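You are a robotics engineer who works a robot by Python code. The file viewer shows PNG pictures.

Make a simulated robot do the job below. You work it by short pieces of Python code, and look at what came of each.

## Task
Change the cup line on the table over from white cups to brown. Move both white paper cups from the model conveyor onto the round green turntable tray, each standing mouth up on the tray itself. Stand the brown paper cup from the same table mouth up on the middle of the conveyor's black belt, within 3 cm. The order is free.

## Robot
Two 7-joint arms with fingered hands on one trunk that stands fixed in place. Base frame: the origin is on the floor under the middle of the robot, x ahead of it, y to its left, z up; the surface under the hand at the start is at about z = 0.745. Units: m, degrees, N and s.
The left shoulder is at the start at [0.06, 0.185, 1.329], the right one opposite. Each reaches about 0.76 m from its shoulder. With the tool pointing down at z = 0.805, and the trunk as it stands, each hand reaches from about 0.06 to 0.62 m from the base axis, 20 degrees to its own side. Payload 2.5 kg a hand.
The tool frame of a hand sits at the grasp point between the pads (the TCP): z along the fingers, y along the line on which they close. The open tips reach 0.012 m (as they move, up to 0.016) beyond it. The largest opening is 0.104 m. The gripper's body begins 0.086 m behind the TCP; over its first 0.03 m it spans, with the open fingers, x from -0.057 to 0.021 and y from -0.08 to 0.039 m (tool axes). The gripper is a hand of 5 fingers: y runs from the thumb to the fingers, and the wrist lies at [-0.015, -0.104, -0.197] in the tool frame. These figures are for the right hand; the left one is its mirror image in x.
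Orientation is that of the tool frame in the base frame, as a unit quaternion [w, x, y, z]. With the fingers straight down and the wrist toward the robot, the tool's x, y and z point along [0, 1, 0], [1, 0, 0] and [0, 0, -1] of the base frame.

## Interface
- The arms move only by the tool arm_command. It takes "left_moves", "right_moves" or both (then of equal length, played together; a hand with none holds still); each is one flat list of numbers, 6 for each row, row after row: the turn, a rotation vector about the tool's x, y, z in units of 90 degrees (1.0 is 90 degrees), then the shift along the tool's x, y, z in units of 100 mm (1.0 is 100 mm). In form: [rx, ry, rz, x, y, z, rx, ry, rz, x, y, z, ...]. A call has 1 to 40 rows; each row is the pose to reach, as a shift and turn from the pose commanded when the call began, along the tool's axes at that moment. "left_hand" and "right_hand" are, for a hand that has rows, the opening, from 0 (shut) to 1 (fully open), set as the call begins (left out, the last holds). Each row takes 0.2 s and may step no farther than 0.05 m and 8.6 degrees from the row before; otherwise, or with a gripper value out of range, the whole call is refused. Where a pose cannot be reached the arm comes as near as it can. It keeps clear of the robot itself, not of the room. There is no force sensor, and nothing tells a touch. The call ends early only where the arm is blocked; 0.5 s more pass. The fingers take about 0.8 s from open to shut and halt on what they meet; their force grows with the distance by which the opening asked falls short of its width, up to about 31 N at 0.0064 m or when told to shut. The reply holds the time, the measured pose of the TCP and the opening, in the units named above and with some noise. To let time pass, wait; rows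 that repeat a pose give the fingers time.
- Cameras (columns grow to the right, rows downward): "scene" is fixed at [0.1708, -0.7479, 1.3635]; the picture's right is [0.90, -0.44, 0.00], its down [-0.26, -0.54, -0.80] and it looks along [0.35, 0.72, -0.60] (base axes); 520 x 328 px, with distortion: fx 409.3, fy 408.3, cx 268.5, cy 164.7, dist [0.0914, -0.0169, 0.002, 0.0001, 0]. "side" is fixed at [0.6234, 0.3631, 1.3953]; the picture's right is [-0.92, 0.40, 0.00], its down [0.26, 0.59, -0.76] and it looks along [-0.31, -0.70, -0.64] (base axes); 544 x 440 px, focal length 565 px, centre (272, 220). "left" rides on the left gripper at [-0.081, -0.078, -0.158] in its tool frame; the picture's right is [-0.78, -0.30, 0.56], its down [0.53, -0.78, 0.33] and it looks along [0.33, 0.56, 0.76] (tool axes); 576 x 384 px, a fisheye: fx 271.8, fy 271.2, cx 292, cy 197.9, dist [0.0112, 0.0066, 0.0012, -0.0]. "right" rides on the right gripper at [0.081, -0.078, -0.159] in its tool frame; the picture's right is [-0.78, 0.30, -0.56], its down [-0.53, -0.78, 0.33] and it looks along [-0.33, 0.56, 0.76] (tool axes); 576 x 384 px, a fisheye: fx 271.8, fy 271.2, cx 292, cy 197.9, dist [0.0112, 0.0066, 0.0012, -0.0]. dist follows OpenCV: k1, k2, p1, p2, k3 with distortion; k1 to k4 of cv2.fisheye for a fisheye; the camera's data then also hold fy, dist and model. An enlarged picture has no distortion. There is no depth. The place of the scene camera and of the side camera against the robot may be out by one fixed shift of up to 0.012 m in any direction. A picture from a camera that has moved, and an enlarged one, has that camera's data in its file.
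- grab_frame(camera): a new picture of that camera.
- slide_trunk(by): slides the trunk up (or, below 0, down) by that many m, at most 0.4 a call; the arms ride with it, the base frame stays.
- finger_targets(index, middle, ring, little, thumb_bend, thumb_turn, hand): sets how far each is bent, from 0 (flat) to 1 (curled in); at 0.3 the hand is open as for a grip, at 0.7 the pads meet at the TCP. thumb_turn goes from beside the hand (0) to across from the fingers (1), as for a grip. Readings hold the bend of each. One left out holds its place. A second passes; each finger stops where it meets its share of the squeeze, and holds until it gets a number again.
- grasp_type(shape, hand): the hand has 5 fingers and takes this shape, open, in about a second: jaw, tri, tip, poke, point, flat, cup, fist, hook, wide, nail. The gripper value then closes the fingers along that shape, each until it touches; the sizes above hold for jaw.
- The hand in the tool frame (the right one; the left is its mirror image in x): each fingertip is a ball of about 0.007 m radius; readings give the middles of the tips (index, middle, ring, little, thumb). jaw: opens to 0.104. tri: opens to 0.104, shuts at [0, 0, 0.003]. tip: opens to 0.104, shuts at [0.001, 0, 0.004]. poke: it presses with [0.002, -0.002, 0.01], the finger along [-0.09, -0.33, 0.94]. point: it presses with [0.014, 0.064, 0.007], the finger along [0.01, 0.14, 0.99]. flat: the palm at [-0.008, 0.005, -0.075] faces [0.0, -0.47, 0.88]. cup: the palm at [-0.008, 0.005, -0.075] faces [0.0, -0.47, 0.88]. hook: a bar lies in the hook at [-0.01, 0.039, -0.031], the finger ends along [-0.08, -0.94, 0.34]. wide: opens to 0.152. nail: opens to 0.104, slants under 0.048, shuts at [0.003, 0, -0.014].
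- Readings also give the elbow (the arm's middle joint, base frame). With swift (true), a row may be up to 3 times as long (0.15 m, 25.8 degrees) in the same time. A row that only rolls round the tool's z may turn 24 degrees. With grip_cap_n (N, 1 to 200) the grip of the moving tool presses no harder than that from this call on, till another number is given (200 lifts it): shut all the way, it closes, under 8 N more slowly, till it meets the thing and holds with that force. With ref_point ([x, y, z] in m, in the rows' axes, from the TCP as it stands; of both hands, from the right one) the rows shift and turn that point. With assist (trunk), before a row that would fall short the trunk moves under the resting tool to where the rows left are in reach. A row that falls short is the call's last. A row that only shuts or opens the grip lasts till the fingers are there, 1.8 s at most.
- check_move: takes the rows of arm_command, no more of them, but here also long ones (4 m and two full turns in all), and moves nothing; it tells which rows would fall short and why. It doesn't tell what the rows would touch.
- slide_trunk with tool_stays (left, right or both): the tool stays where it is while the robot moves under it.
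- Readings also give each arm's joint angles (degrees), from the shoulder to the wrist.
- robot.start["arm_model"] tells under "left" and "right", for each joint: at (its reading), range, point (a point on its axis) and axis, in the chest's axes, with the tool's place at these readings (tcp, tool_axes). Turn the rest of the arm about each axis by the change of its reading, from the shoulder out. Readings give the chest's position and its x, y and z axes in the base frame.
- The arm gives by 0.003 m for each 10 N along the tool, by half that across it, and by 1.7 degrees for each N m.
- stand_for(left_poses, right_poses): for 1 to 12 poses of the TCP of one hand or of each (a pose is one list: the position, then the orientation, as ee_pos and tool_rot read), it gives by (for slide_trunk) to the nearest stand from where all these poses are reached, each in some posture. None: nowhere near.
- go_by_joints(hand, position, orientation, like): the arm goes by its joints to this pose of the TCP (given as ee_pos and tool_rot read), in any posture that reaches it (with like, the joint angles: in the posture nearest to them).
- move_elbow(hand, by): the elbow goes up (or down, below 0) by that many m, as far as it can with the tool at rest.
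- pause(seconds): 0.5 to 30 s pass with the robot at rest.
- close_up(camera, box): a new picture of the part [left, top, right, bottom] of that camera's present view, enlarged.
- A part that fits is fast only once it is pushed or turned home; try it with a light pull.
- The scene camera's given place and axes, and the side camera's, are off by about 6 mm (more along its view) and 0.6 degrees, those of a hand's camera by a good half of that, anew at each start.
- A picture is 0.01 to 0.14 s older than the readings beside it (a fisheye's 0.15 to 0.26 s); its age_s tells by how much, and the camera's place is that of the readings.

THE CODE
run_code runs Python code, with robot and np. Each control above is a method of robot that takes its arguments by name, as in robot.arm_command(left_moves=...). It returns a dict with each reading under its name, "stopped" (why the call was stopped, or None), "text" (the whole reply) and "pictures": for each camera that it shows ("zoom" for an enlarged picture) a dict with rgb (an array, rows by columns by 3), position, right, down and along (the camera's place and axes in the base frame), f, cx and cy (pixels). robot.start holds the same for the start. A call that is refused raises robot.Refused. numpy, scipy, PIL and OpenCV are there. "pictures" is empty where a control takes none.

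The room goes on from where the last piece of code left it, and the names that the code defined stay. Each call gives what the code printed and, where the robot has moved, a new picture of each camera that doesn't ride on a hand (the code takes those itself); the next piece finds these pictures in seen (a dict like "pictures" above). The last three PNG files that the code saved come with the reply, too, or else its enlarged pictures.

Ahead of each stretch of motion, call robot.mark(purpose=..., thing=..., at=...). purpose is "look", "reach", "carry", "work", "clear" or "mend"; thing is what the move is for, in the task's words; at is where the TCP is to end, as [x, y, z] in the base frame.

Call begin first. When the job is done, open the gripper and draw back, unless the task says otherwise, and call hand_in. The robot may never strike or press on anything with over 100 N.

Request:
begin()

```text
The code runs in /workdir/runs/start0.
time_s: 0.0
left_ee_pos: [0.3835, -0.0296, 1.0573]
left_tool_rot: [0.0, 0.707, 0.707, 0.0]
left_width: 0.1037
left_shape: jaw
left_bend: [0.3, 0.3, 0.3, 0.3, 0.3, 0.97]
left_fingertips: [[-0.0059, 0.058, 0.0029], [0.0112, 0.0592, 0.0037], [0.0288, 0.0603, 0.0005], [0.0432, 0.0565, -0.0186], [-0.0001, -0.0596, 0.0021]]
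left_joint angles: [23.9, -2.2, -48.9, 118.6, -12.1, -111.1, 43.5]
left_elbow: [0.1817, 0.1607, 1.0867]
right_ee_pos: [0.2351, -0.3028, 0.9977]
right_tool_rot: [-0.001, 0.706, 0.709, 0.001]
right_width: 0.1037
right_shape: jaw
right_bend: [0.3, 0.3, 0.3, 0.3, 0.3, 0.97]
right_fingertips: [[0.0058, 0.0577, 0.0023], [-0.0104, 0.0593, 0.0036], [-0.0276, 0.0588, 0.0002], [-0.043, 0.0573, -0.0186], [-0.0004, -0.0589, 0.0019]]
right_joint angles: [-64.3, 35.1, 36.6, 143.8, 40.0, -50.7, 12.9]
right_elbow: [-0.1264, -0.3492, 1.2229]
trunk travel left (down, up): [-0.724, 0.216]
chest position: [-0.0001, -0.0, 1.3285]
chest axes: [[1.0, 0.0002, 0.0], [-0.0002, 1.0, 0.0], [0.0, 0.0, 1.0]]
at 0 s; pictures: scene, side
```

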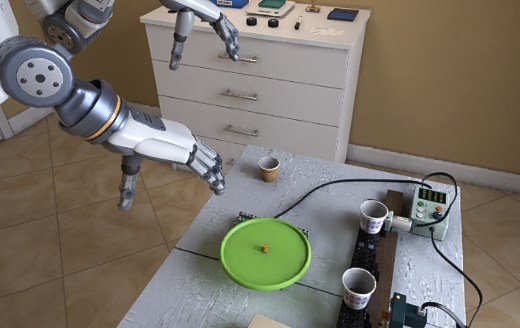

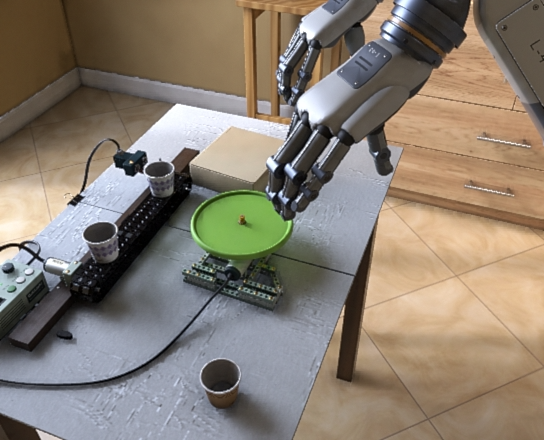

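```python
import numpy as np, cv2
from PIL import Image
print(robot.start.keys())
print({k:v for k,v in robot.start['pictures']['scene'].items() if k!='rgb'})
print(robot.start['arm_model'])
def save(p,name,s=1):
    im=Image.fromarray(np.asarray(p['rgb']).astype(np.uint8))
    if s!=1: im=im.resize((int(im.width*s),int(im.height*s)),Image.LANCZOS)
    im.save(name)
z1=robot.close_up(camera='scene',box=[200,130,480,328])
print(z1['text'])
z2=robot.close_up(camera='side',box=[0,110,320,430])
print(z2['text'])
save(z1['pictures']['zoom'],'a.png');save(z2['pictures']['zoom'],'b.png')
for z in (z1,z2): print({k:v for k,v in z['pictures']['zoom'].items() if k!='rgb'},z['pictures']['zoom']['rgb'].shape)
```

```text
dict_keys(['stopped', 'text', 'time_s', 'left_ee_pos', 'left_tool_rot', 'left_width', 'left_shape', 'left_bend', 'left_fingertips', 'left_joint angles', 'left_elbow', 'right_ee_pos', 'right_tool_rot', 'right_width', 'right_shape', 'right_bend', 'right_fingertips', 'right_joint angles', 'right_elbow', 'trunk travel left (down, up)', 'chest position', 'chest axes', 'pictures', 'arm_model'])
{'position': array([ 0.1708, -0.7479,  1.3635]), 'right': array([ 0.8982, -0.4396,  0.    ]), 'down': array([-0.2648, -0.541 , -0.7982]), 'along': array([ 0.3509,  0.717 , -0.6023]), 'f': 409.3, 'cx': 268.5, 'cy': 164.7, 'fy': 408.3, 'dist': array([ 0.0914, -0.0169,  0.002 ,  0.0001,  0.    ]), 'model': 'radial', 'age_s': 0.083}
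{'left': {'at': [23.89, -2.17, -48.86, 118.61, -12.08, -111.06, 43.52], 'range': [[-66.0, 170.0], [-23.0, 147.0], [-147.0, 147.0], [2.0, 144.0], [-164.0, 164.0], [-115.0, 115.0], [-172.0, 172.0]], 'point': [[0.06, 0.1262, 0.0], [0.06, 0.185, 0.0], [0.0928, 0.1819, -0.074], [0.1811, 0.1597, -0.2408], [0.2208, 0.0984, -0.1963], [0.2781, -0.0152, -0.0736], [0.3112, -0.0152, -0.1175]], 'axis': [[0.0, -1.0, 0.0], [0.9143, 0.0, 0.405], [-0.4047, 0.0379, 0.9137], [-0.6987, -0.6575, -0.2822], [-0.3242, 0.6425, -0.6943], [-0.5497, -0.7253, -0.4145], [-0.6019, -0.0001, 0.7985]], 'slides': [False, False, False, False, False, False, False], 'tcp': [0.3826, -0.0302, -0.2708], 'tool_axes': [[-0.0002, 1.0, 0.0], [1.0, 0.0002, 0.0001], [0.0001, 0.0, -1.0]]}, 'right': {'at': [-64.27, 35.09, 36.64, 143.81, 40.0, -50.69, 12.88], 'range': [[-66.0, 170.0], [-23.0, 147.0], [-147.0, 147.0], [2.0, 144.0], [-164.0, 164.0], [-115.0, 115.0], [-172.0, 172.0]], 'point': [[0.06, -0.1262, 0.0], [0.06, -0.185, 0.0], [0.0003, -0.2316, -0.0288], [-0.1259, -0.35, -0.1074], [-0.0422, -0.35, -0.1252], [0.1316, -0.319, -0.1344], [0.1647, -0.3188, -0.1784]], 'axis': [[0.0, -1.0, 0.0], [-0.4342, 0.0, 0.9008], [-0.7371, -0.5748, -0.3553], [0.1564, -0.6566, 0.7378], [0.9831, 0.1756, -0.0521], [0.1811, -0.9745, 0.1327], [0.6016, 0.003, -0.7988]], 'slides': [False, False, False, False, False, False, False], 'tcp': [0.236, -0.3034, -0.3317], 'tool_axes': [[-0.0031, 1.0, 0.0014], [1.0, 0.0031, -0.0003], [-0.0003, 0.0014, -1.0]]}}
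1.68 times; it has an f, cx and cy of its own
1.38 times; it has an f, cx and cy of its own
{'position': array([ 0.1708, -0.7479,  1.3635]), 'right': array([ 0.8982, -0.4396,  0.    ]), 'down': array([-0.2648, -0.541 , -0.7982]), 'along': array([ 0.3509,  0.717 , -0.6023]), 'f': 685.6, 'cx': 143.9, 'cy': 58.1, 'age_s': 0.083} (327, 520, 3)
{'position': array([0.6234, 0.3631, 1.3953]), 'right': array([-0.9163,  0.4005,  0.    ]), 'down': array([ 0.2582,  0.5906, -0.7645]), 'along': array([-0.3062, -0.7005, -0.6446]), 'f': 777.3, 'cx': 374.0, 'cy': 151.2, 'age_s': 0.088} (440, 544, 3)
at 0 s; pictures: a.png, b.png
```

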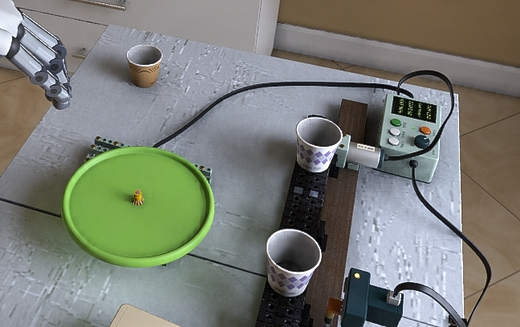

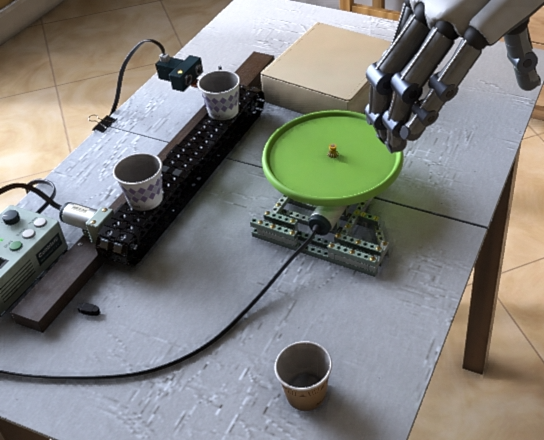

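```python
L0=robot.grab_frame(camera='left')['pictures']['left']
R0=robot.grab_frame(camera='right')['pictures']['right']
save(L0,'a.png',2);save(R0,'b.png',2)
for p in (L0,R0): print({k:v for k,v in p.items() if k!='rgb'})
```

```text
{'position': array([ 0.3045, -0.1115,  1.2169]), 'right': array([-0.2948, -0.7767, -0.5567]), 'down': array([-0.7768,  0.5341, -0.3337]), 'along': array([ 0.5565,  0.334 , -0.7608]), 'f': 271.8, 'cx': 292.0, 'cy': 197.9, 'fy': 271.2, 'dist': array([ 0.0112,  0.0066,  0.0012, -0.    ]), 'model': 'fisheye', 'age_s': 0.224}
{'position': array([ 0.1569, -0.2234,  1.1578]), 'right': array([ 0.2983, -0.776 ,  0.5557]), 'down': array([-0.7757, -0.5363, -0.3326]), 'along': array([ 0.5561, -0.3319, -0.762 ]), 'f': 271.8, 'cx': 292.0, 'cy': 197.9, 'fy': 271.2, 'dist': array([ 0.0112,  0.0066,  0.0012, -0.    ]), 'model': 'fisheye', 'age_s': 0.24}
at 0 s; pictures: a.png, b.png
```

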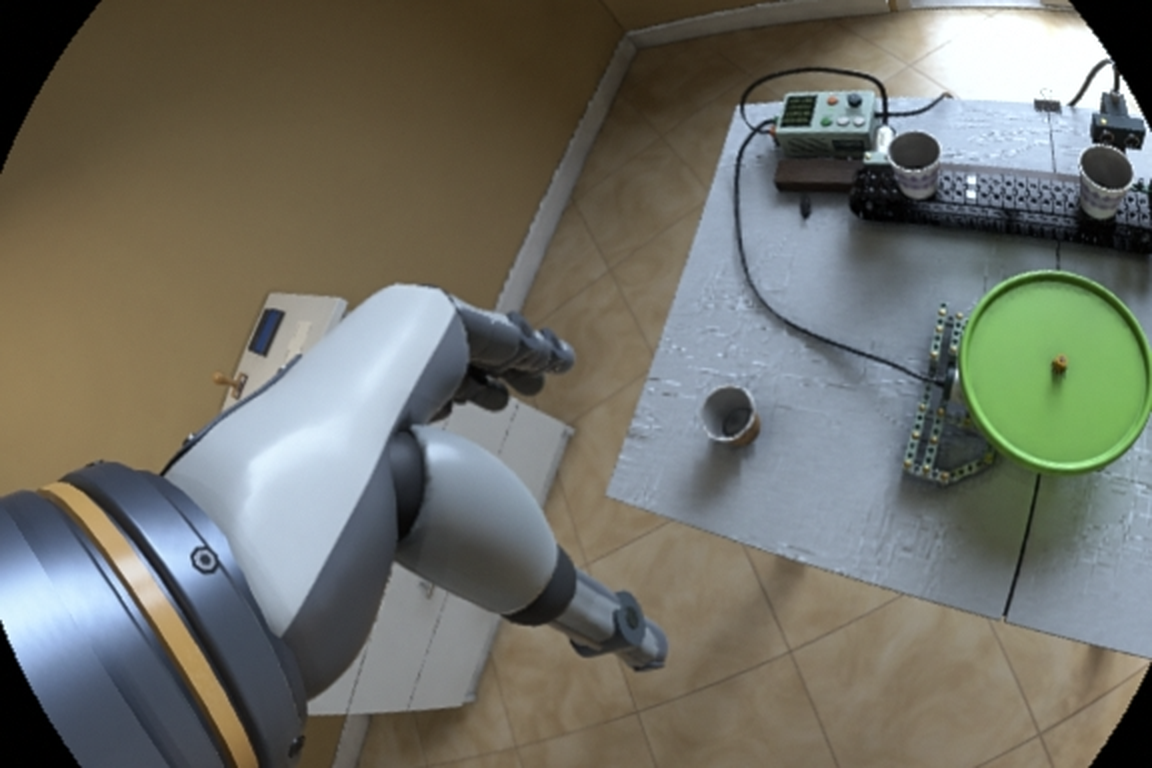

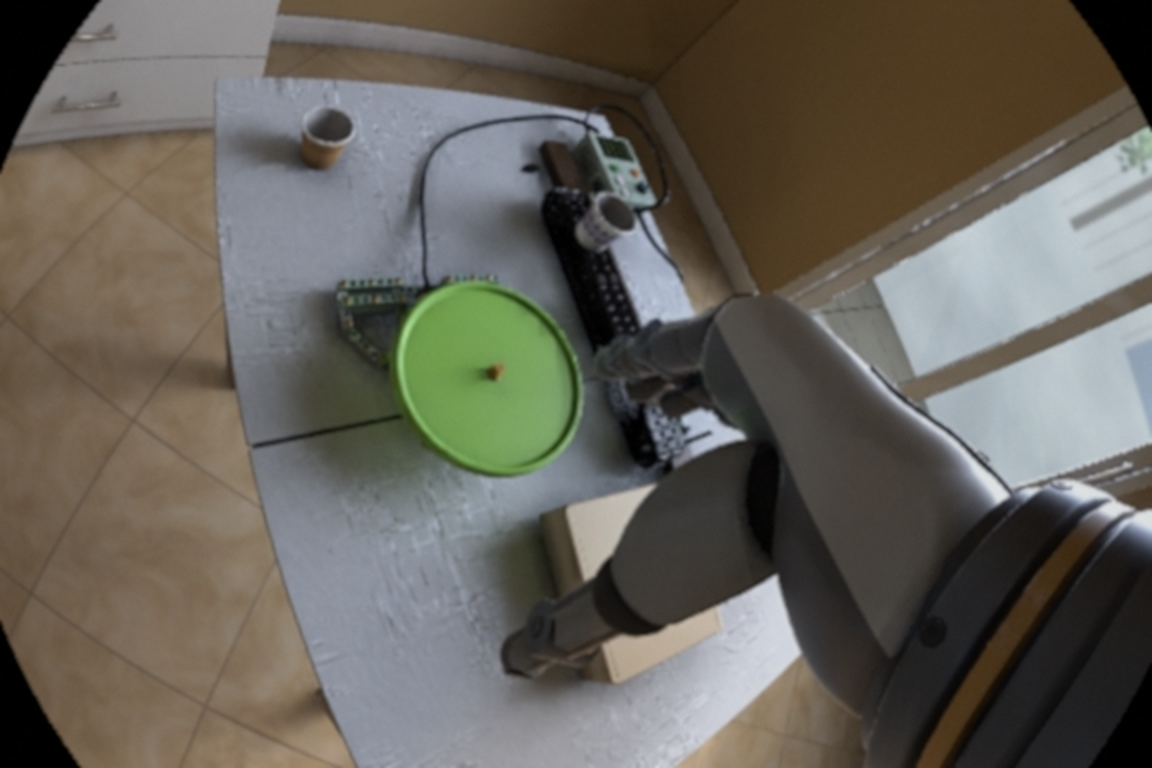

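```python
def Rcam(p): return np.array([p['right'],p['down'],p['along']],float)
def Kof(p): return np.array([[p['f'],0,p['cx']],[0,p.get('fy',p['f']),p['cy']],[0,0,1.]])
def ray(p,u,v):
    K=Kof(p); pt=np.array([[[u,v]]],float)
    m=p.get('model')
    if m=='fisheye': n=cv2.fisheye.undistortPoints(pt,K,np.array(p['dist'],float))[0,0]
    elif m=='radial': n=cv2.undistortPoints(pt,K,np.array(p['dist'],float))[0,0]
    else: n=[(u-K[0,2])/K[0,0],(v-K[1,2])/K[1,1]]
    d=Rcam(p).T@np.array([n[0],n[1],1.]); return np.array(p['position'],float),d/np.linalg.norm(d)
def proj(p,X):
    X=np.atleast_2d(np.array(X,float)); c=(X-np.array(p['position']))@Rcam(p).T
    K=Kof(p); m=p.get('model')
    if m=='fisheye': return cv2.fisheye.projectPoints(c[None],np.zeros(3),np.zeros(3),K,np.array(p['dist'],float))[0][0]
    if m=='radial': return cv2.projectPoints(c,np.zeros(3),np.zeros(3),K,np.array(p['dist'],float))[0][:,0]
    return np.c_[c[:,0]/c[:,2]*K[0,0]+K[0,2],c[:,1]/c[:,2]*K[1,1]+K[1,2]]
def onz(p,u,v,z):
    o,d=ray(p,u,v); return o+d*(z-o[2])/d[2]
def tri(obs):
    A=np.zeros((3,3));b=np.zeros(3);rs=[ray(*o) for o in obs]
    for o,d in rs:
        M=np.eye(3)-np.outer(d,d);A+=M;b+=M@o
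    X=np.linalg.solve(A,b)
    return X,[round(float(np.linalg.norm(np.cross(X-o,d))),4) for o,d in rs]
np.set_printoptions(precision=4,suppress=True)
S0=robot.start['pictures']['scene'];D0=robot.start['pictures']['side']
print('knob',tri([(S0,265,248),(D0,242,218),(L0,530,182),(R0,247.5,186)]))
print('brown',tri([(S0,268.5,163),(D0,220.5,376),(L0,364.5,207),(R0,164,63)]))
print('w1',tri([(S0,374,210),(D0,100,234),(L0,457,75.5),(R0,307,107)]))
print('w2',tri([(S0,359,281),(D0,159,170),(L0,553,83.5)]))
def zoom(cam,box):
    return robot.close_up(camera=cam,box=[int(b) for b in box])['pictures']['zoom']
def mosaic(ps,name,cols=2):
    ims=[np.asarray(p['rgb'] if isinstance(p,dict) else p).astype(np.uint8) for p in ps]
    h=max(i.shape[0] for i in ims);w=max(i.shape[1] for i in ims)
    rows=(len(ims)+cols-1)//cols
    M=np.zeros((h*rows,w*cols,3),np.uint8)
    for k,i in enumerate(ims): M[(k//cols)*h:(k//cols)*h+i.shape[0],(k%cols)*w:(k%cols)*w+i.shape[1]]=i
    Image.fromarray(M).save(name); return h,w
Z={}
def zc(cam,u,v,w):
    H,W={'scene':(328,520),'side':(440,544),'left':(384,576),'right':(384,576)}[cam]
    h=w*H/W
    l=min(max(u-w/2,0),W-w);t=min(max(v-h/2,0),H-h)
    return zoom(cam,[l,t,l+w,t+h])
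Z['b']=[zc('scene',268,169,88),zc('side',220,382,92),zc('left',366,208,96),zc('right',164,69,96)]
Z['w1']=[zc('scene',374,217,88),zc('side',102,243,92),zc('left',457,83,96),zc('right',303,111,96)]
Z['w2']=[zc('scene',359,288,88),zc('side',160,179,92),zc('left',553,91,96)]
for k,n in (('b','a'),('w1','b'),('w2','c')): print(mosaic(Z[k],n+'.png'))
```

```text
knob (array([ 0.3849, -0.2993,  0.8039]), [0.0021, 0.0033, 0.003, 0.0002])
brown (array([ 0.5151, -0.047 ,  0.7832]), [0.0033, 0.0005, 0.0013, 0.0027])
w1 (array([ 0.6037, -0.3241,  0.8295]), [0.0047, 0.0021, 0.0008, 0.0023])
w2 (array([ 0.4787, -0.4465,  0.8318]), [0.0035, 0.0034, 0.0009])
(576, 576)
(576, 576)
(576, 576)
at 0 s; pictures: a.png, b.png, c.png
```

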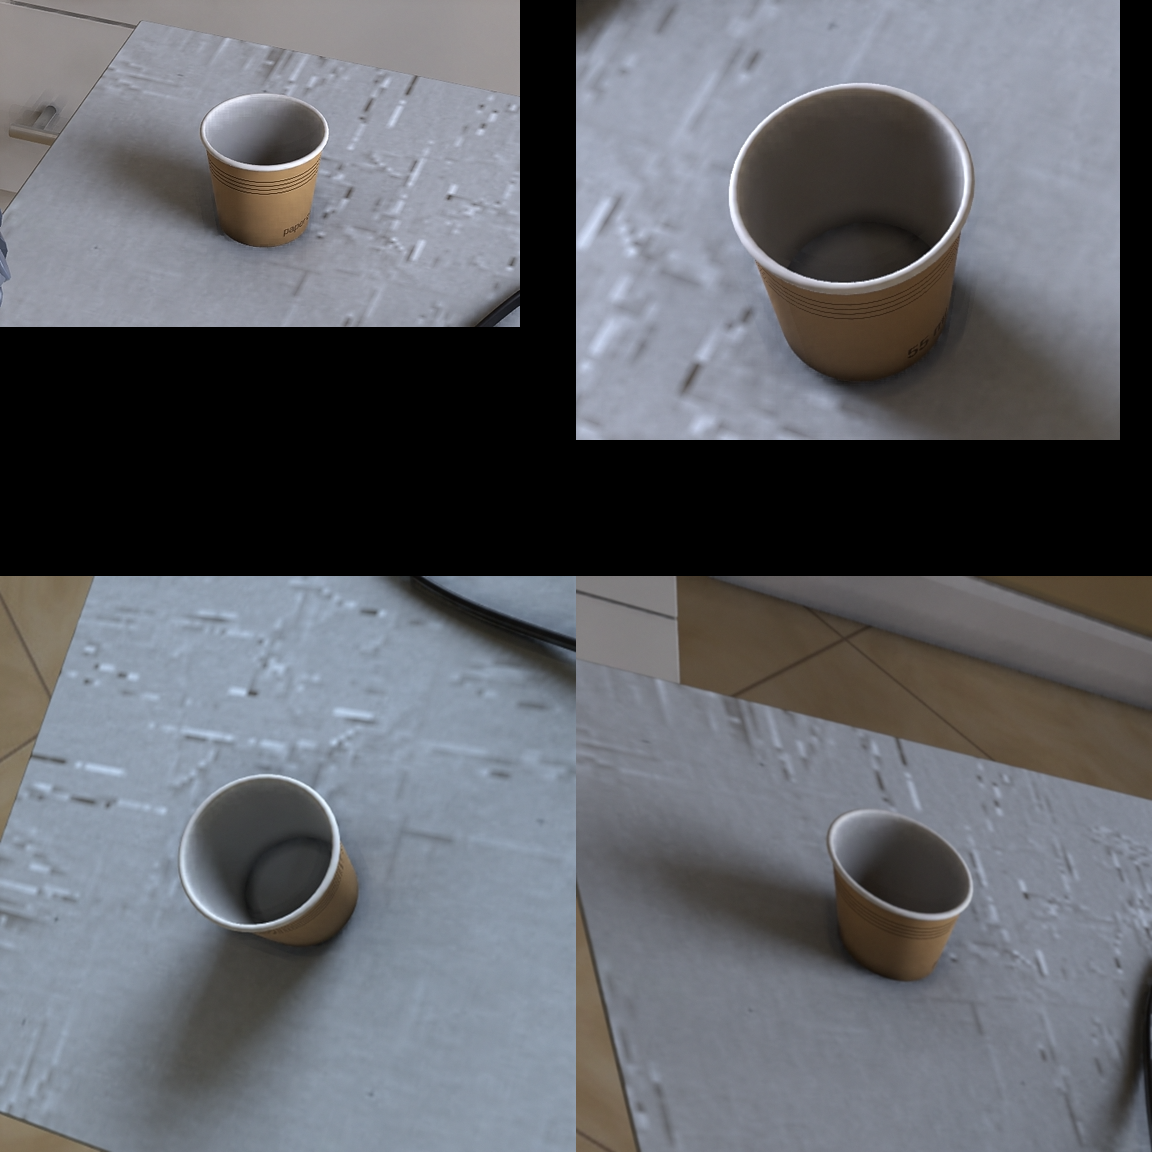

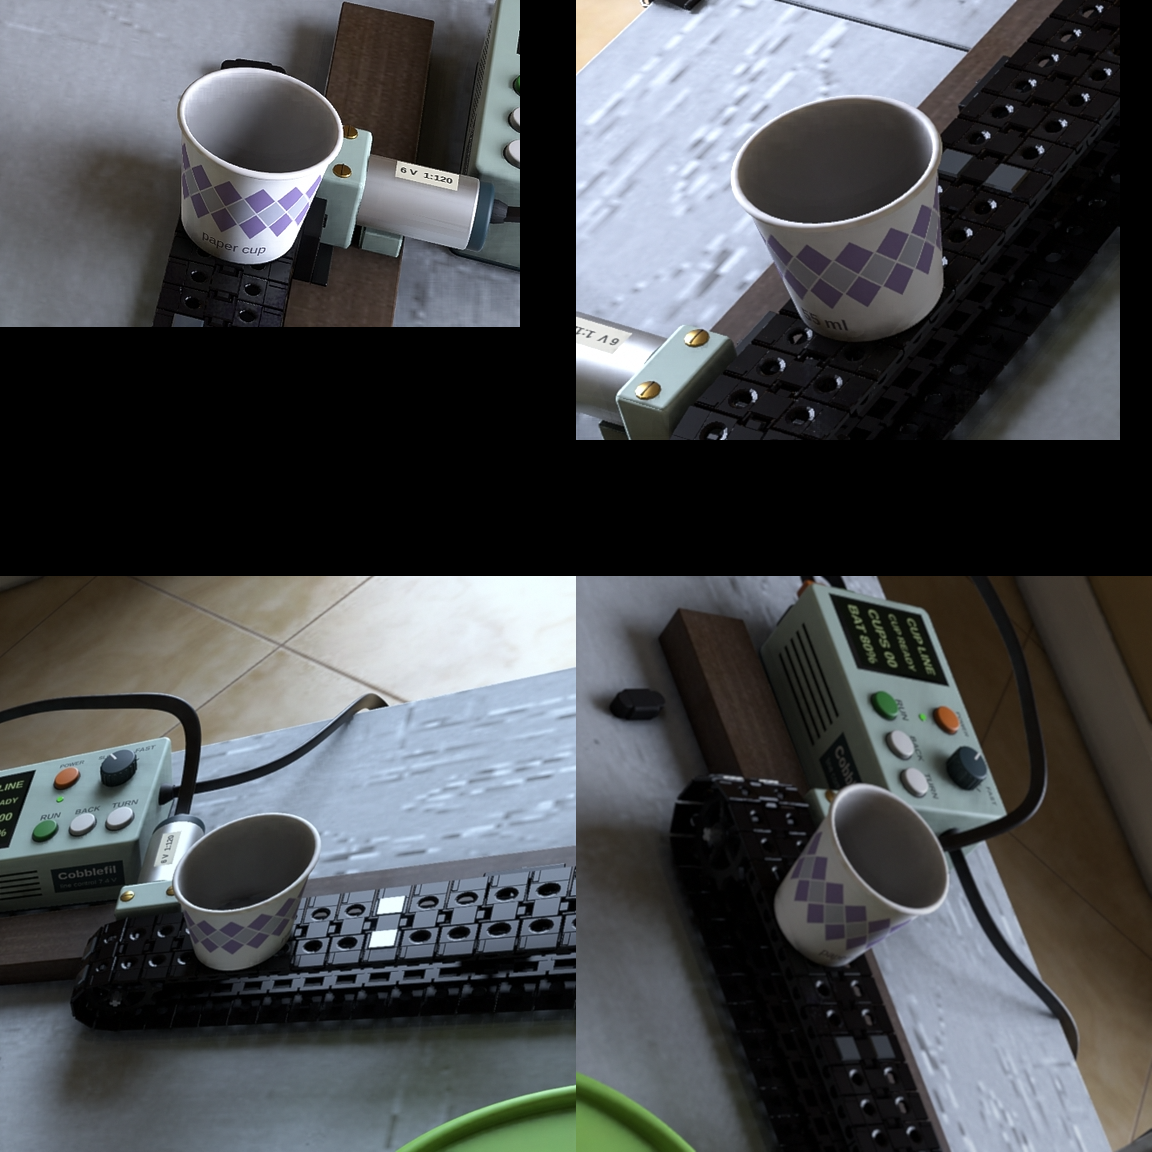

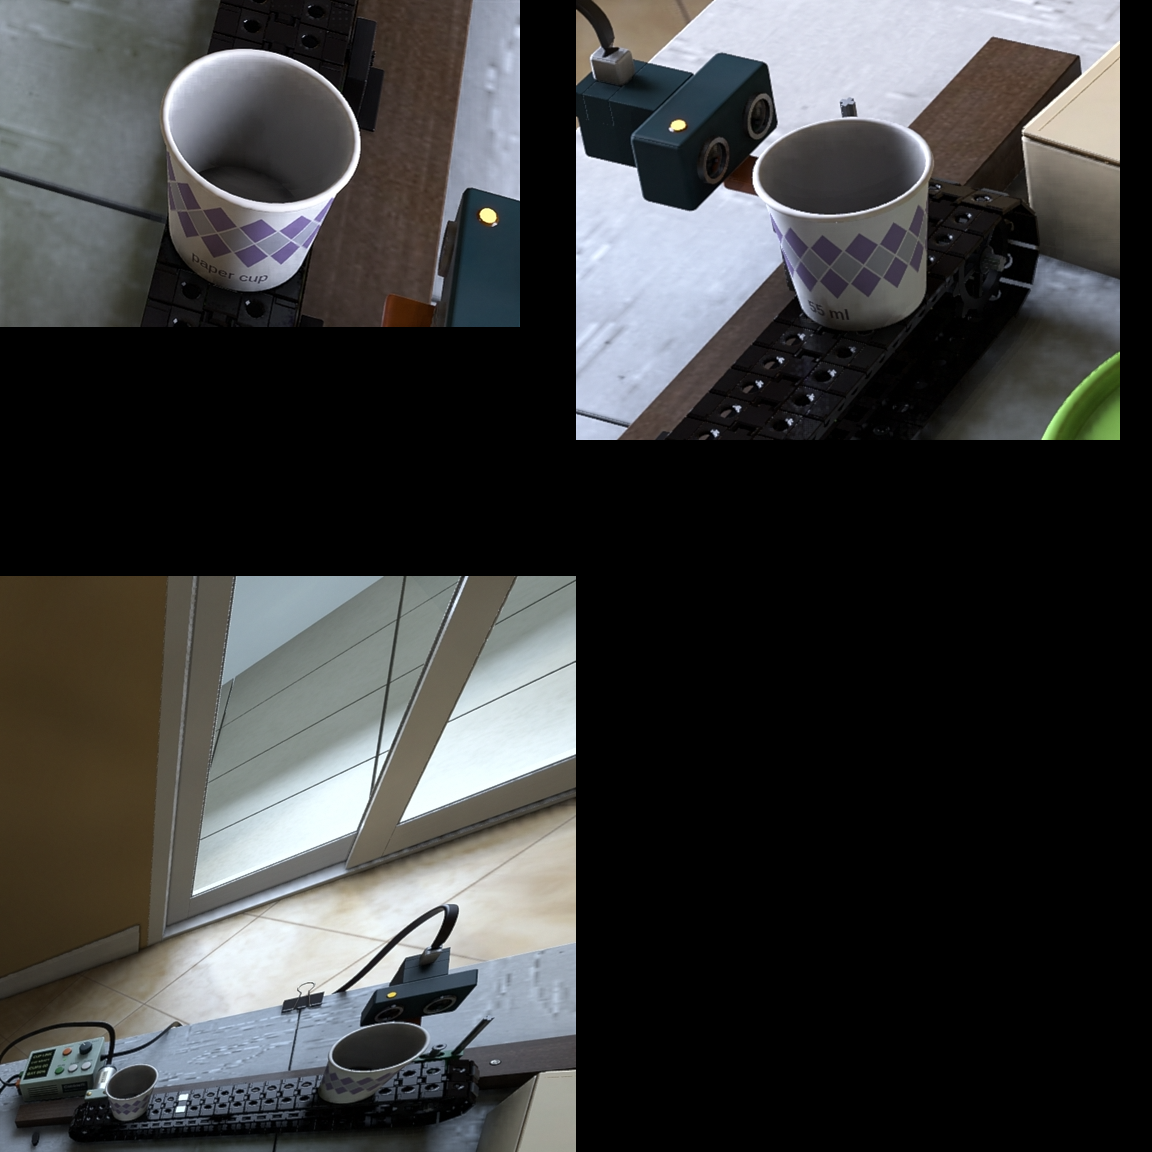

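```python
Z['t']=[zc('scene',266,252,130),zc('side',238,240,150),zc('left',515,187,130),zc('right',238,188,140)]
print(mosaic(Z['t'],'a.png'))
Z['c']=[zc('side',90,275,110),zc('side',165,175,110),zc('left',440,92,80),zc('right',330,215,80)]
print(mosaic(Z['c'],'b.png'))
Z['c2']=[zc('scene',390,290,130),zc('scene',400,215,130),zc('side',125,225,200),zc('left',500,100,150)]
print(mosaic(Z['c2'],'c.png'))
```

```text
(576, 576)
(576, 576)
(576, 576)
at 0 s; pictures: a.png, b.png, c.png
```

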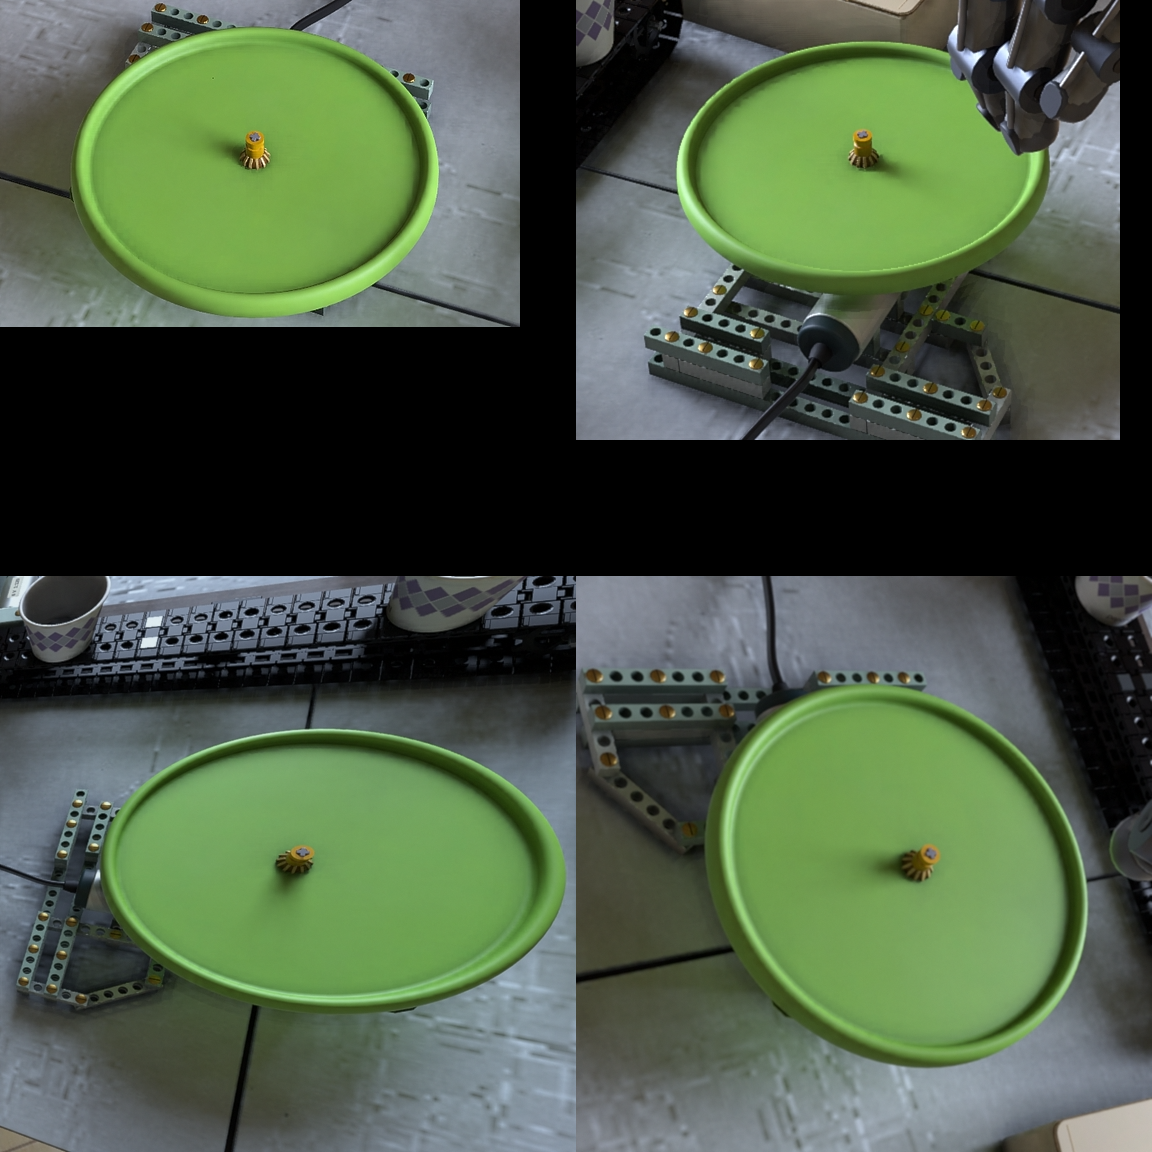

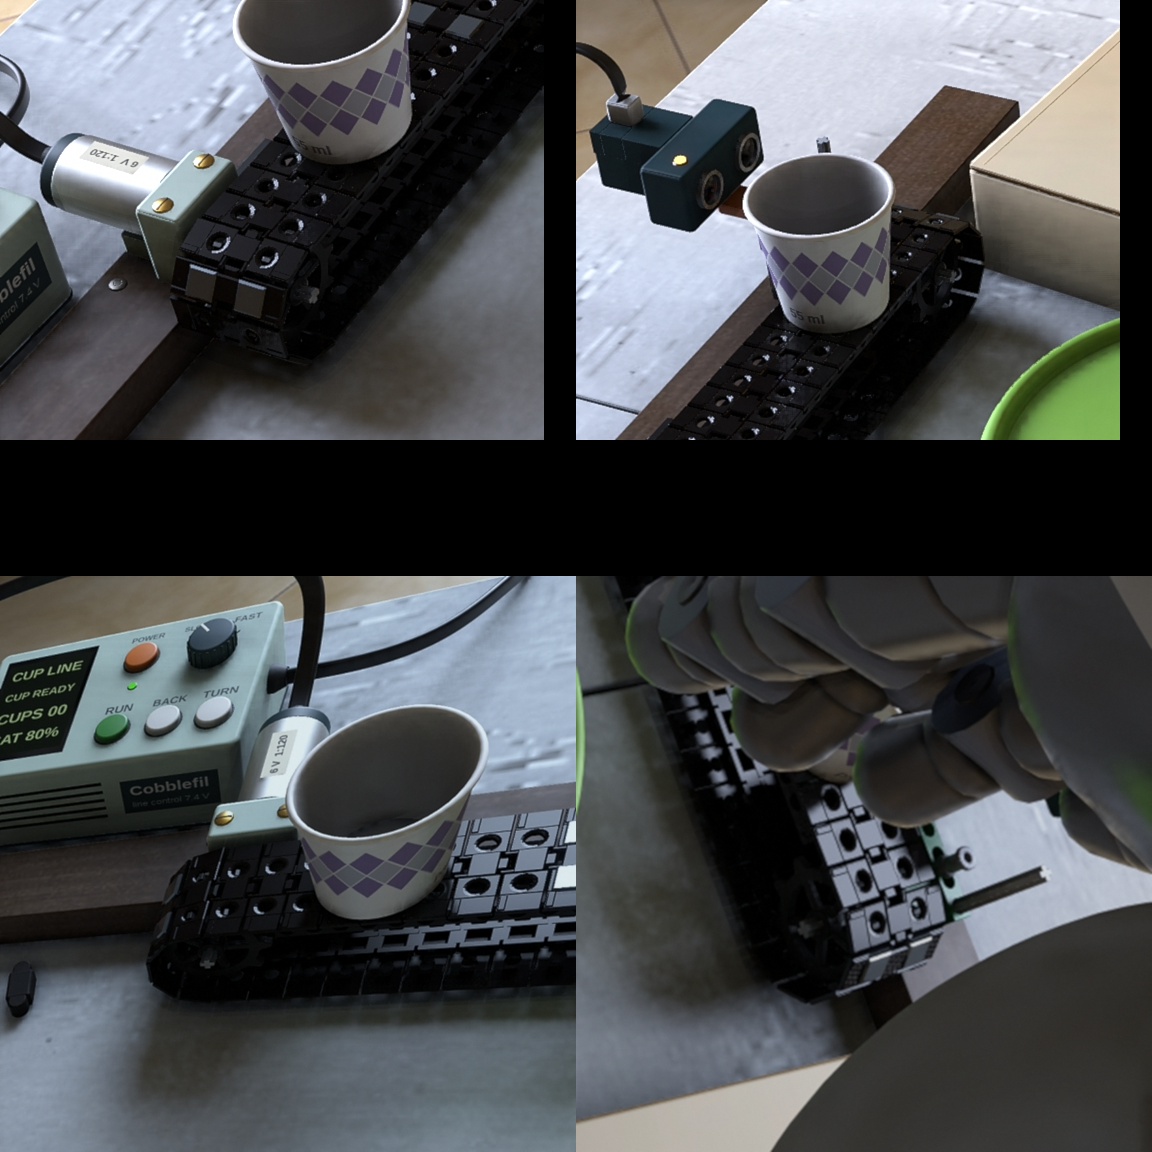

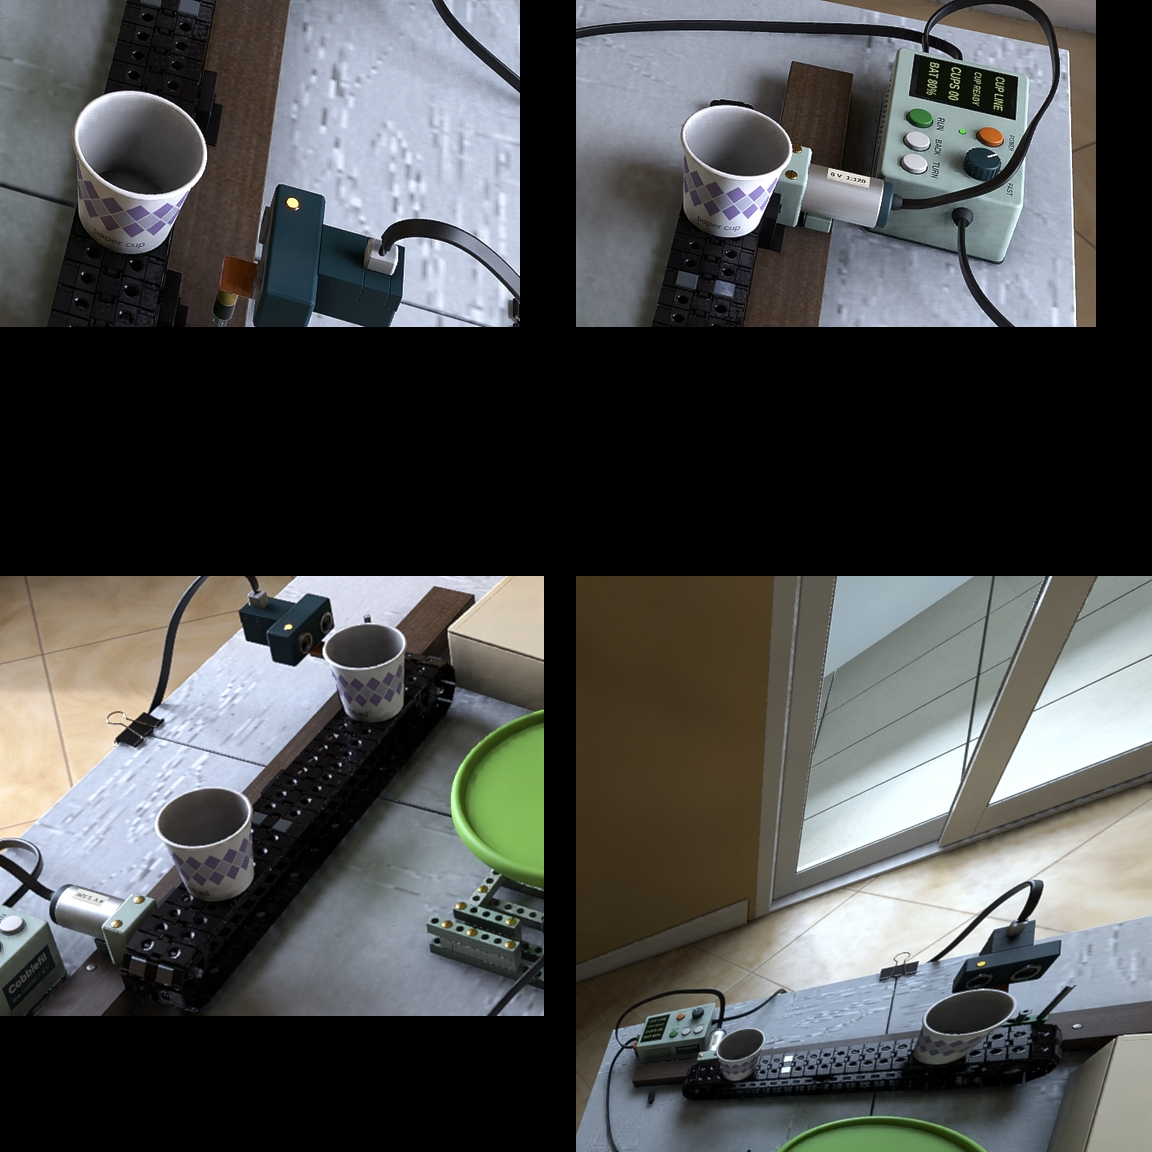

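```python
from scipy.optimize import least_squares
from scipy.spatial.transform import Rotation as Rot
cams=['scene','side','left','right']
pts={
'knob':[(0,Z['t'][0],254.5,136),(1,Z['t'][1],286.5,134.5),(2,Z['t'][2],303,276),(3,Z['t'][3],355,277)],
's1':[(0,Z['w1'][0],350,132),(1,Z['w1'][1],72,390),(2,Z['c'][2],224,242)],
's2':[(0,Z['w1'][0],342,171),(1,Z['w1'][1],121,337)],
'gin':[(0,Z['c2'][1],110,281),(1,Z['w1'][1],429,177),(2,Z['w1'][2],383,363),(3,Z['w1'][3],272,472)],
'gout':[(0,Z['c2'][1],148,288),(1,Z['w1'][1],376,163),(2,Z['w1'][2],391,328),(3,Z['w1'][3],310,468)],
'led':[(0,Z['w2'][0],488,216),(1,Z['w2'][1],102,126),(2,Z['w2'][2],392,419)],
'gled':[(0,Z['c2'][1],386,132),(2,Z['c'][2],132,110),(3,Z['w1'][3],346,141)],
'ax1':[(1,Z['c'][0],312,296),(2,Z['c'][2],208,383),(3,Z['w1'][3],133,260)],
'ax2':[(1,Z['c'][1],380,275),(3,Z['c'][3],226,354)],
'tb1':[(1,Z['t'][1],393,432),(2,Z['t'][2],22,405),(3,Z['t'][3],18,100)],
}
circ={
'b':[(0,Z['b'][0],200.5,329,93,171),(1,Z['b'][1],153,399,83,294),(2,Z['b'][2],179,341,198,357),(3,Z['b'][3],251,397,233,345)],
'w1':[(0,Z['w1'][0],177,344,68,180),(1,Z['w1'][1],155,367,95,228),(2,Z['w1'][2],172,322,237,340),(3,Z['w1'][3],255,374,207,340)],
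'w2':[(0,Z['w2'][0],160,361,49,212),(1,Z['w2'][1],176,359,117,218),(2,Z['w2'][2],328,429,445,496)],
'tray':[(0,Z['t'][0],72,439,27,317),(1,Z['t'][1],101,474,42,293),(2,Z['t'][2],102,566,153,437),(3,Z['t'][3],130,511,109,491)],
}
def adj(p,c):
    q=dict(p); R=Rot.from_rotvec(c[3:6]).as_matrix()
    q['position']=np.array(p['position'])+c[:3]
    for k in('right','down','along'): q[k]=R@np.array(p[k])
    return q
th=np.linspace(0,2*np.pi,180,endpoint=False)
def ring(c,r): return np.c_[c[0]+r*np.cos(th),c[1]+r*np.sin(th),np.full_like(th,c[2])]
def ext(p,c,r,t):
    P=ring(c,r-t); uv=proj(p,P); dep=(P-p['position'])@p['along']; e=t*p['f']/dep
    ex=e*np.sqrt(1+((uv[:,0]-p['cx'])/p['f'])**2); ey=e*np.sqrt(1+((uv[:,1]-p['cy'])/p['f'])**2)
    return np.array([(uv[:,0]-ex).min(),(uv[:,0]+ex).max(),(uv[:,1]-ey).min(),(uv[:,1]+ey).max()])
pk=list(pts);ck=list(circ)
x0=np.r_[np.zeros(27),np.concatenate([tri([o[1:] for o in pts[k]])[0] for k in pk]),[.515,-.047,.783,.025,.604,-.324,.83,.025,.479,-.446,.83,.025,.385,-.3,.8,.085]]
def res(x,verbose=False):
    C=x[:24].reshape(4,6).copy(); sh=x[24:27]; r=[]
    r+=list(C[:2,:3].ravel()/.004)+list(C[2:,:3].ravel()/.002)+list(C[:2,3:].ravel()/np.radians(.4))+list(C[2:,3:].ravel()/np.radians(.25))+list(sh/.005)
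    C[:2,:3]+=sh
    P=x[27:27+3*len(pk)].reshape(-1,3); Q=x[27+3*len(pk):].reshape(-1,4)
    for k,X in zip(pk,P):
        for ci,p,u,v in pts[k]:
            e=proj(adj(p,C[ci]),X)[0]-[u,v]; r+=list(e/1.5)
            if verbose: print(k,ci,e.round(1))
    for k,q in zip(ck,Q):
        for ci,p,*o in circ[k]:
            e=ext(adj(p,C[ci]),q[:3],q[3],.005 if k=='tray' else .001)-o; r+=list(e/(3 if k=='tray' else 1.5))
            if verbose: print(k,ci,e.round(1))
    return np.array(r)
s=least_squares(res,x0,x_scale=.01,loss='soft_l1'); x=s.x; res(x,True)
CC=x[:24].reshape(4,6).copy(); CC[:2,:3]+=x[24:27]; print(CC[:,:3],np.degrees(CC[:,3:]))
PT=dict(zip(pk,x[27:27+3*len(pk)].reshape(-1,3)));CI=dict(zip(ck,x[27+3*len(pk):].reshape(-1,4)))
for k,v in {**PT,**CI}.items(): print(k,v)
```

```text
knob 0 [0.  0.5]
knob 1 [ 0.3 -0.4]
knob 2 [-0.5  0.1]
knob 3 [ 0.2 -0.2]
s1 0 [-0.4  0.3]
s1 1 [-0.   0.1]
s1 2 [-0.2 -0.6]
s2 0 [ 0.5 -0.2]
s2 1 [0.4 0.1]
gin 0 [ 1.4 -0.5]
gin 1 [1.  0.5]
gin 2 [-0.1 -0.6]
gin 3 [0.1 0.2]
gout 0 [0.3 0.1]
gout 1 [-0.5 -1.9]
gout 2 [-0.8  0.1]
gout 3 [-2.6  0.8]
led 0 [-0.4  0.3]
led 1 [-0.2 -0.2]
led 2 [-0.7 -0.6]
gled 0 [ 0.1 -0.2]
gled 2 [-0.   0.4]
gled 3 [0.4 0.1]
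ax1 1 [-0.6 -0.3]
ax1 2 [0.4 2.7]
ax1 3 [ 0.4 -0.4]
ax2 1 [0.3 0.3]
ax2 3 [ 0.3 -0.1]
tb1 1 [-0.1  0.3]
tb1 2 [1.1 0.7]
tb1 3 [ 0.1 -0.6]
b 0 [-0.6  0.  -0.3  0.2]
b 1 [ 0.1 -0.3  0.1  0. ]
b 2 [ 0.1  0.1  0.5 -0.6]
b 3 [-0.3  0.4 -0.1 -0. ]
w1 0 [ 0.6 -0.5 -0.6  0.6]
w1 1 [ 1.1 -0.5 -1.5  3.3]
w1 2 [ 0.4 -0.3 -1.3 -0.7]
w1 3 [-1.9  0.4  0.6 -0.5]
w2 0 [ 0.5 -0.5 -0.5  0.2]
w2 1 [ 0.7 -1.9 -1.4  2.9]
w2 2 [0.1 2.  0.2 1.2]
tray 0 [-1.3 -0.1  1.2 -0.6]
tray 1 [-0.4 -0.5  1.  -0.8]
tray 2 [-2.   0.2  0.3  0.9]
tray 3 [ 1.4  0.1 -0.2  0.2]
[[-0.0017 -0.005   0.0025]
 [-0.0002 -0.0043 -0.0061]
 [-0.0009 -0.0002  0.0014]
 [ 0.001   0.0007 -0.0011]] [[ 0.2583 -0.5264  0.3819]
 [-0.1747 -0.0081 -0.3718]
 [-0.2053  0.0547  0.0699]
 [ 0.1881  0.149  -0.0101]]
knob [ 0.3844 -0.2976  0.8138]
s1 [ 0.6593 -0.3057  0.7933]
s2 [ 0.6447 -0.32    0.7935]
gin [ 0.5578 -0.3532  0.79  ]
gout [ 0.57   -0.365   0.7908]
led [ 0.5152 -0.4915  0.8325]
gled [ 0.7529 -0.3266  0.7857]
ax1 [ 0.6257 -0.2759  0.7685]
ax2 [ 0.4268 -0.4698  0.77  ]
tb1 [ 0.3962 -0.1561  0.7678]
b [ 0.5136 -0.0468  0.7882  0.026 ]
w1 [ 0.6002 -0.3228  0.8355  0.0259]
w2 [ 0.4769 -0.4456  0.8359  0.0259]
tray [ 0.3844 -0.2981  0.7988  0.0828]
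at 0 s; pictures: none, as the robot has not moved
```

```python
Z['k']=[zc('scene',265,250,40),zc('side',242,220,44),zc('left',530,182,30),zc('right',247,186,30)]
def draw(p,ci,lines,col=(255,0,0)):
    im=np.ascontiguousarray(np.asarray(p['rgb']).astype(np.uint8)).copy(); q=adj(p,CC[ci]) if ci is not None else p
    for L in lines:
        for u,v in proj(q,L):
            if 0<=u<im.shape[1] and 0<=v<im.shape[0]: cv2.circle(im,(int(round(u)),int(round(v))),1,col,-1)
    return im
print(mosaic(Z['k'],'a.png'))
print([ (p['f'],p['rgb'].shape) for p in Z['k']])
# cup bottoms
ims=[draw(Z['b'][i],i,[ring([*CI['b'][:2],.7435],.019)[::6],ring(CI['b'][:3],.026)[::6]]) for i in (0,1)]
ims+=[draw(Z['w1'][i],i,[ring([*CI['w1'][:2],.7905],.019)[::6]]) for i in (0,1)]
ims+=[draw(Z['w2'][i],i,[ring([*CI['w2'][:2],.7905],.019)[::6]]) for i in (0,1)]
mosaic(ims,'b.png')
mosaic([draw(Z['t'][i],i,[ring([*CI['tray'][:2],.797],.072)[::4]]) for i in range(4)],'c.png')
```

```text
(576, 576)
[(5339.1, (327, 520, 3)), (6989.6, (440, 544, 3)), (2148.7, (576, 576, 3)), (2148.7, (576, 576, 3))]
at 0 s; pictures: a.png, b.png, c.png
```

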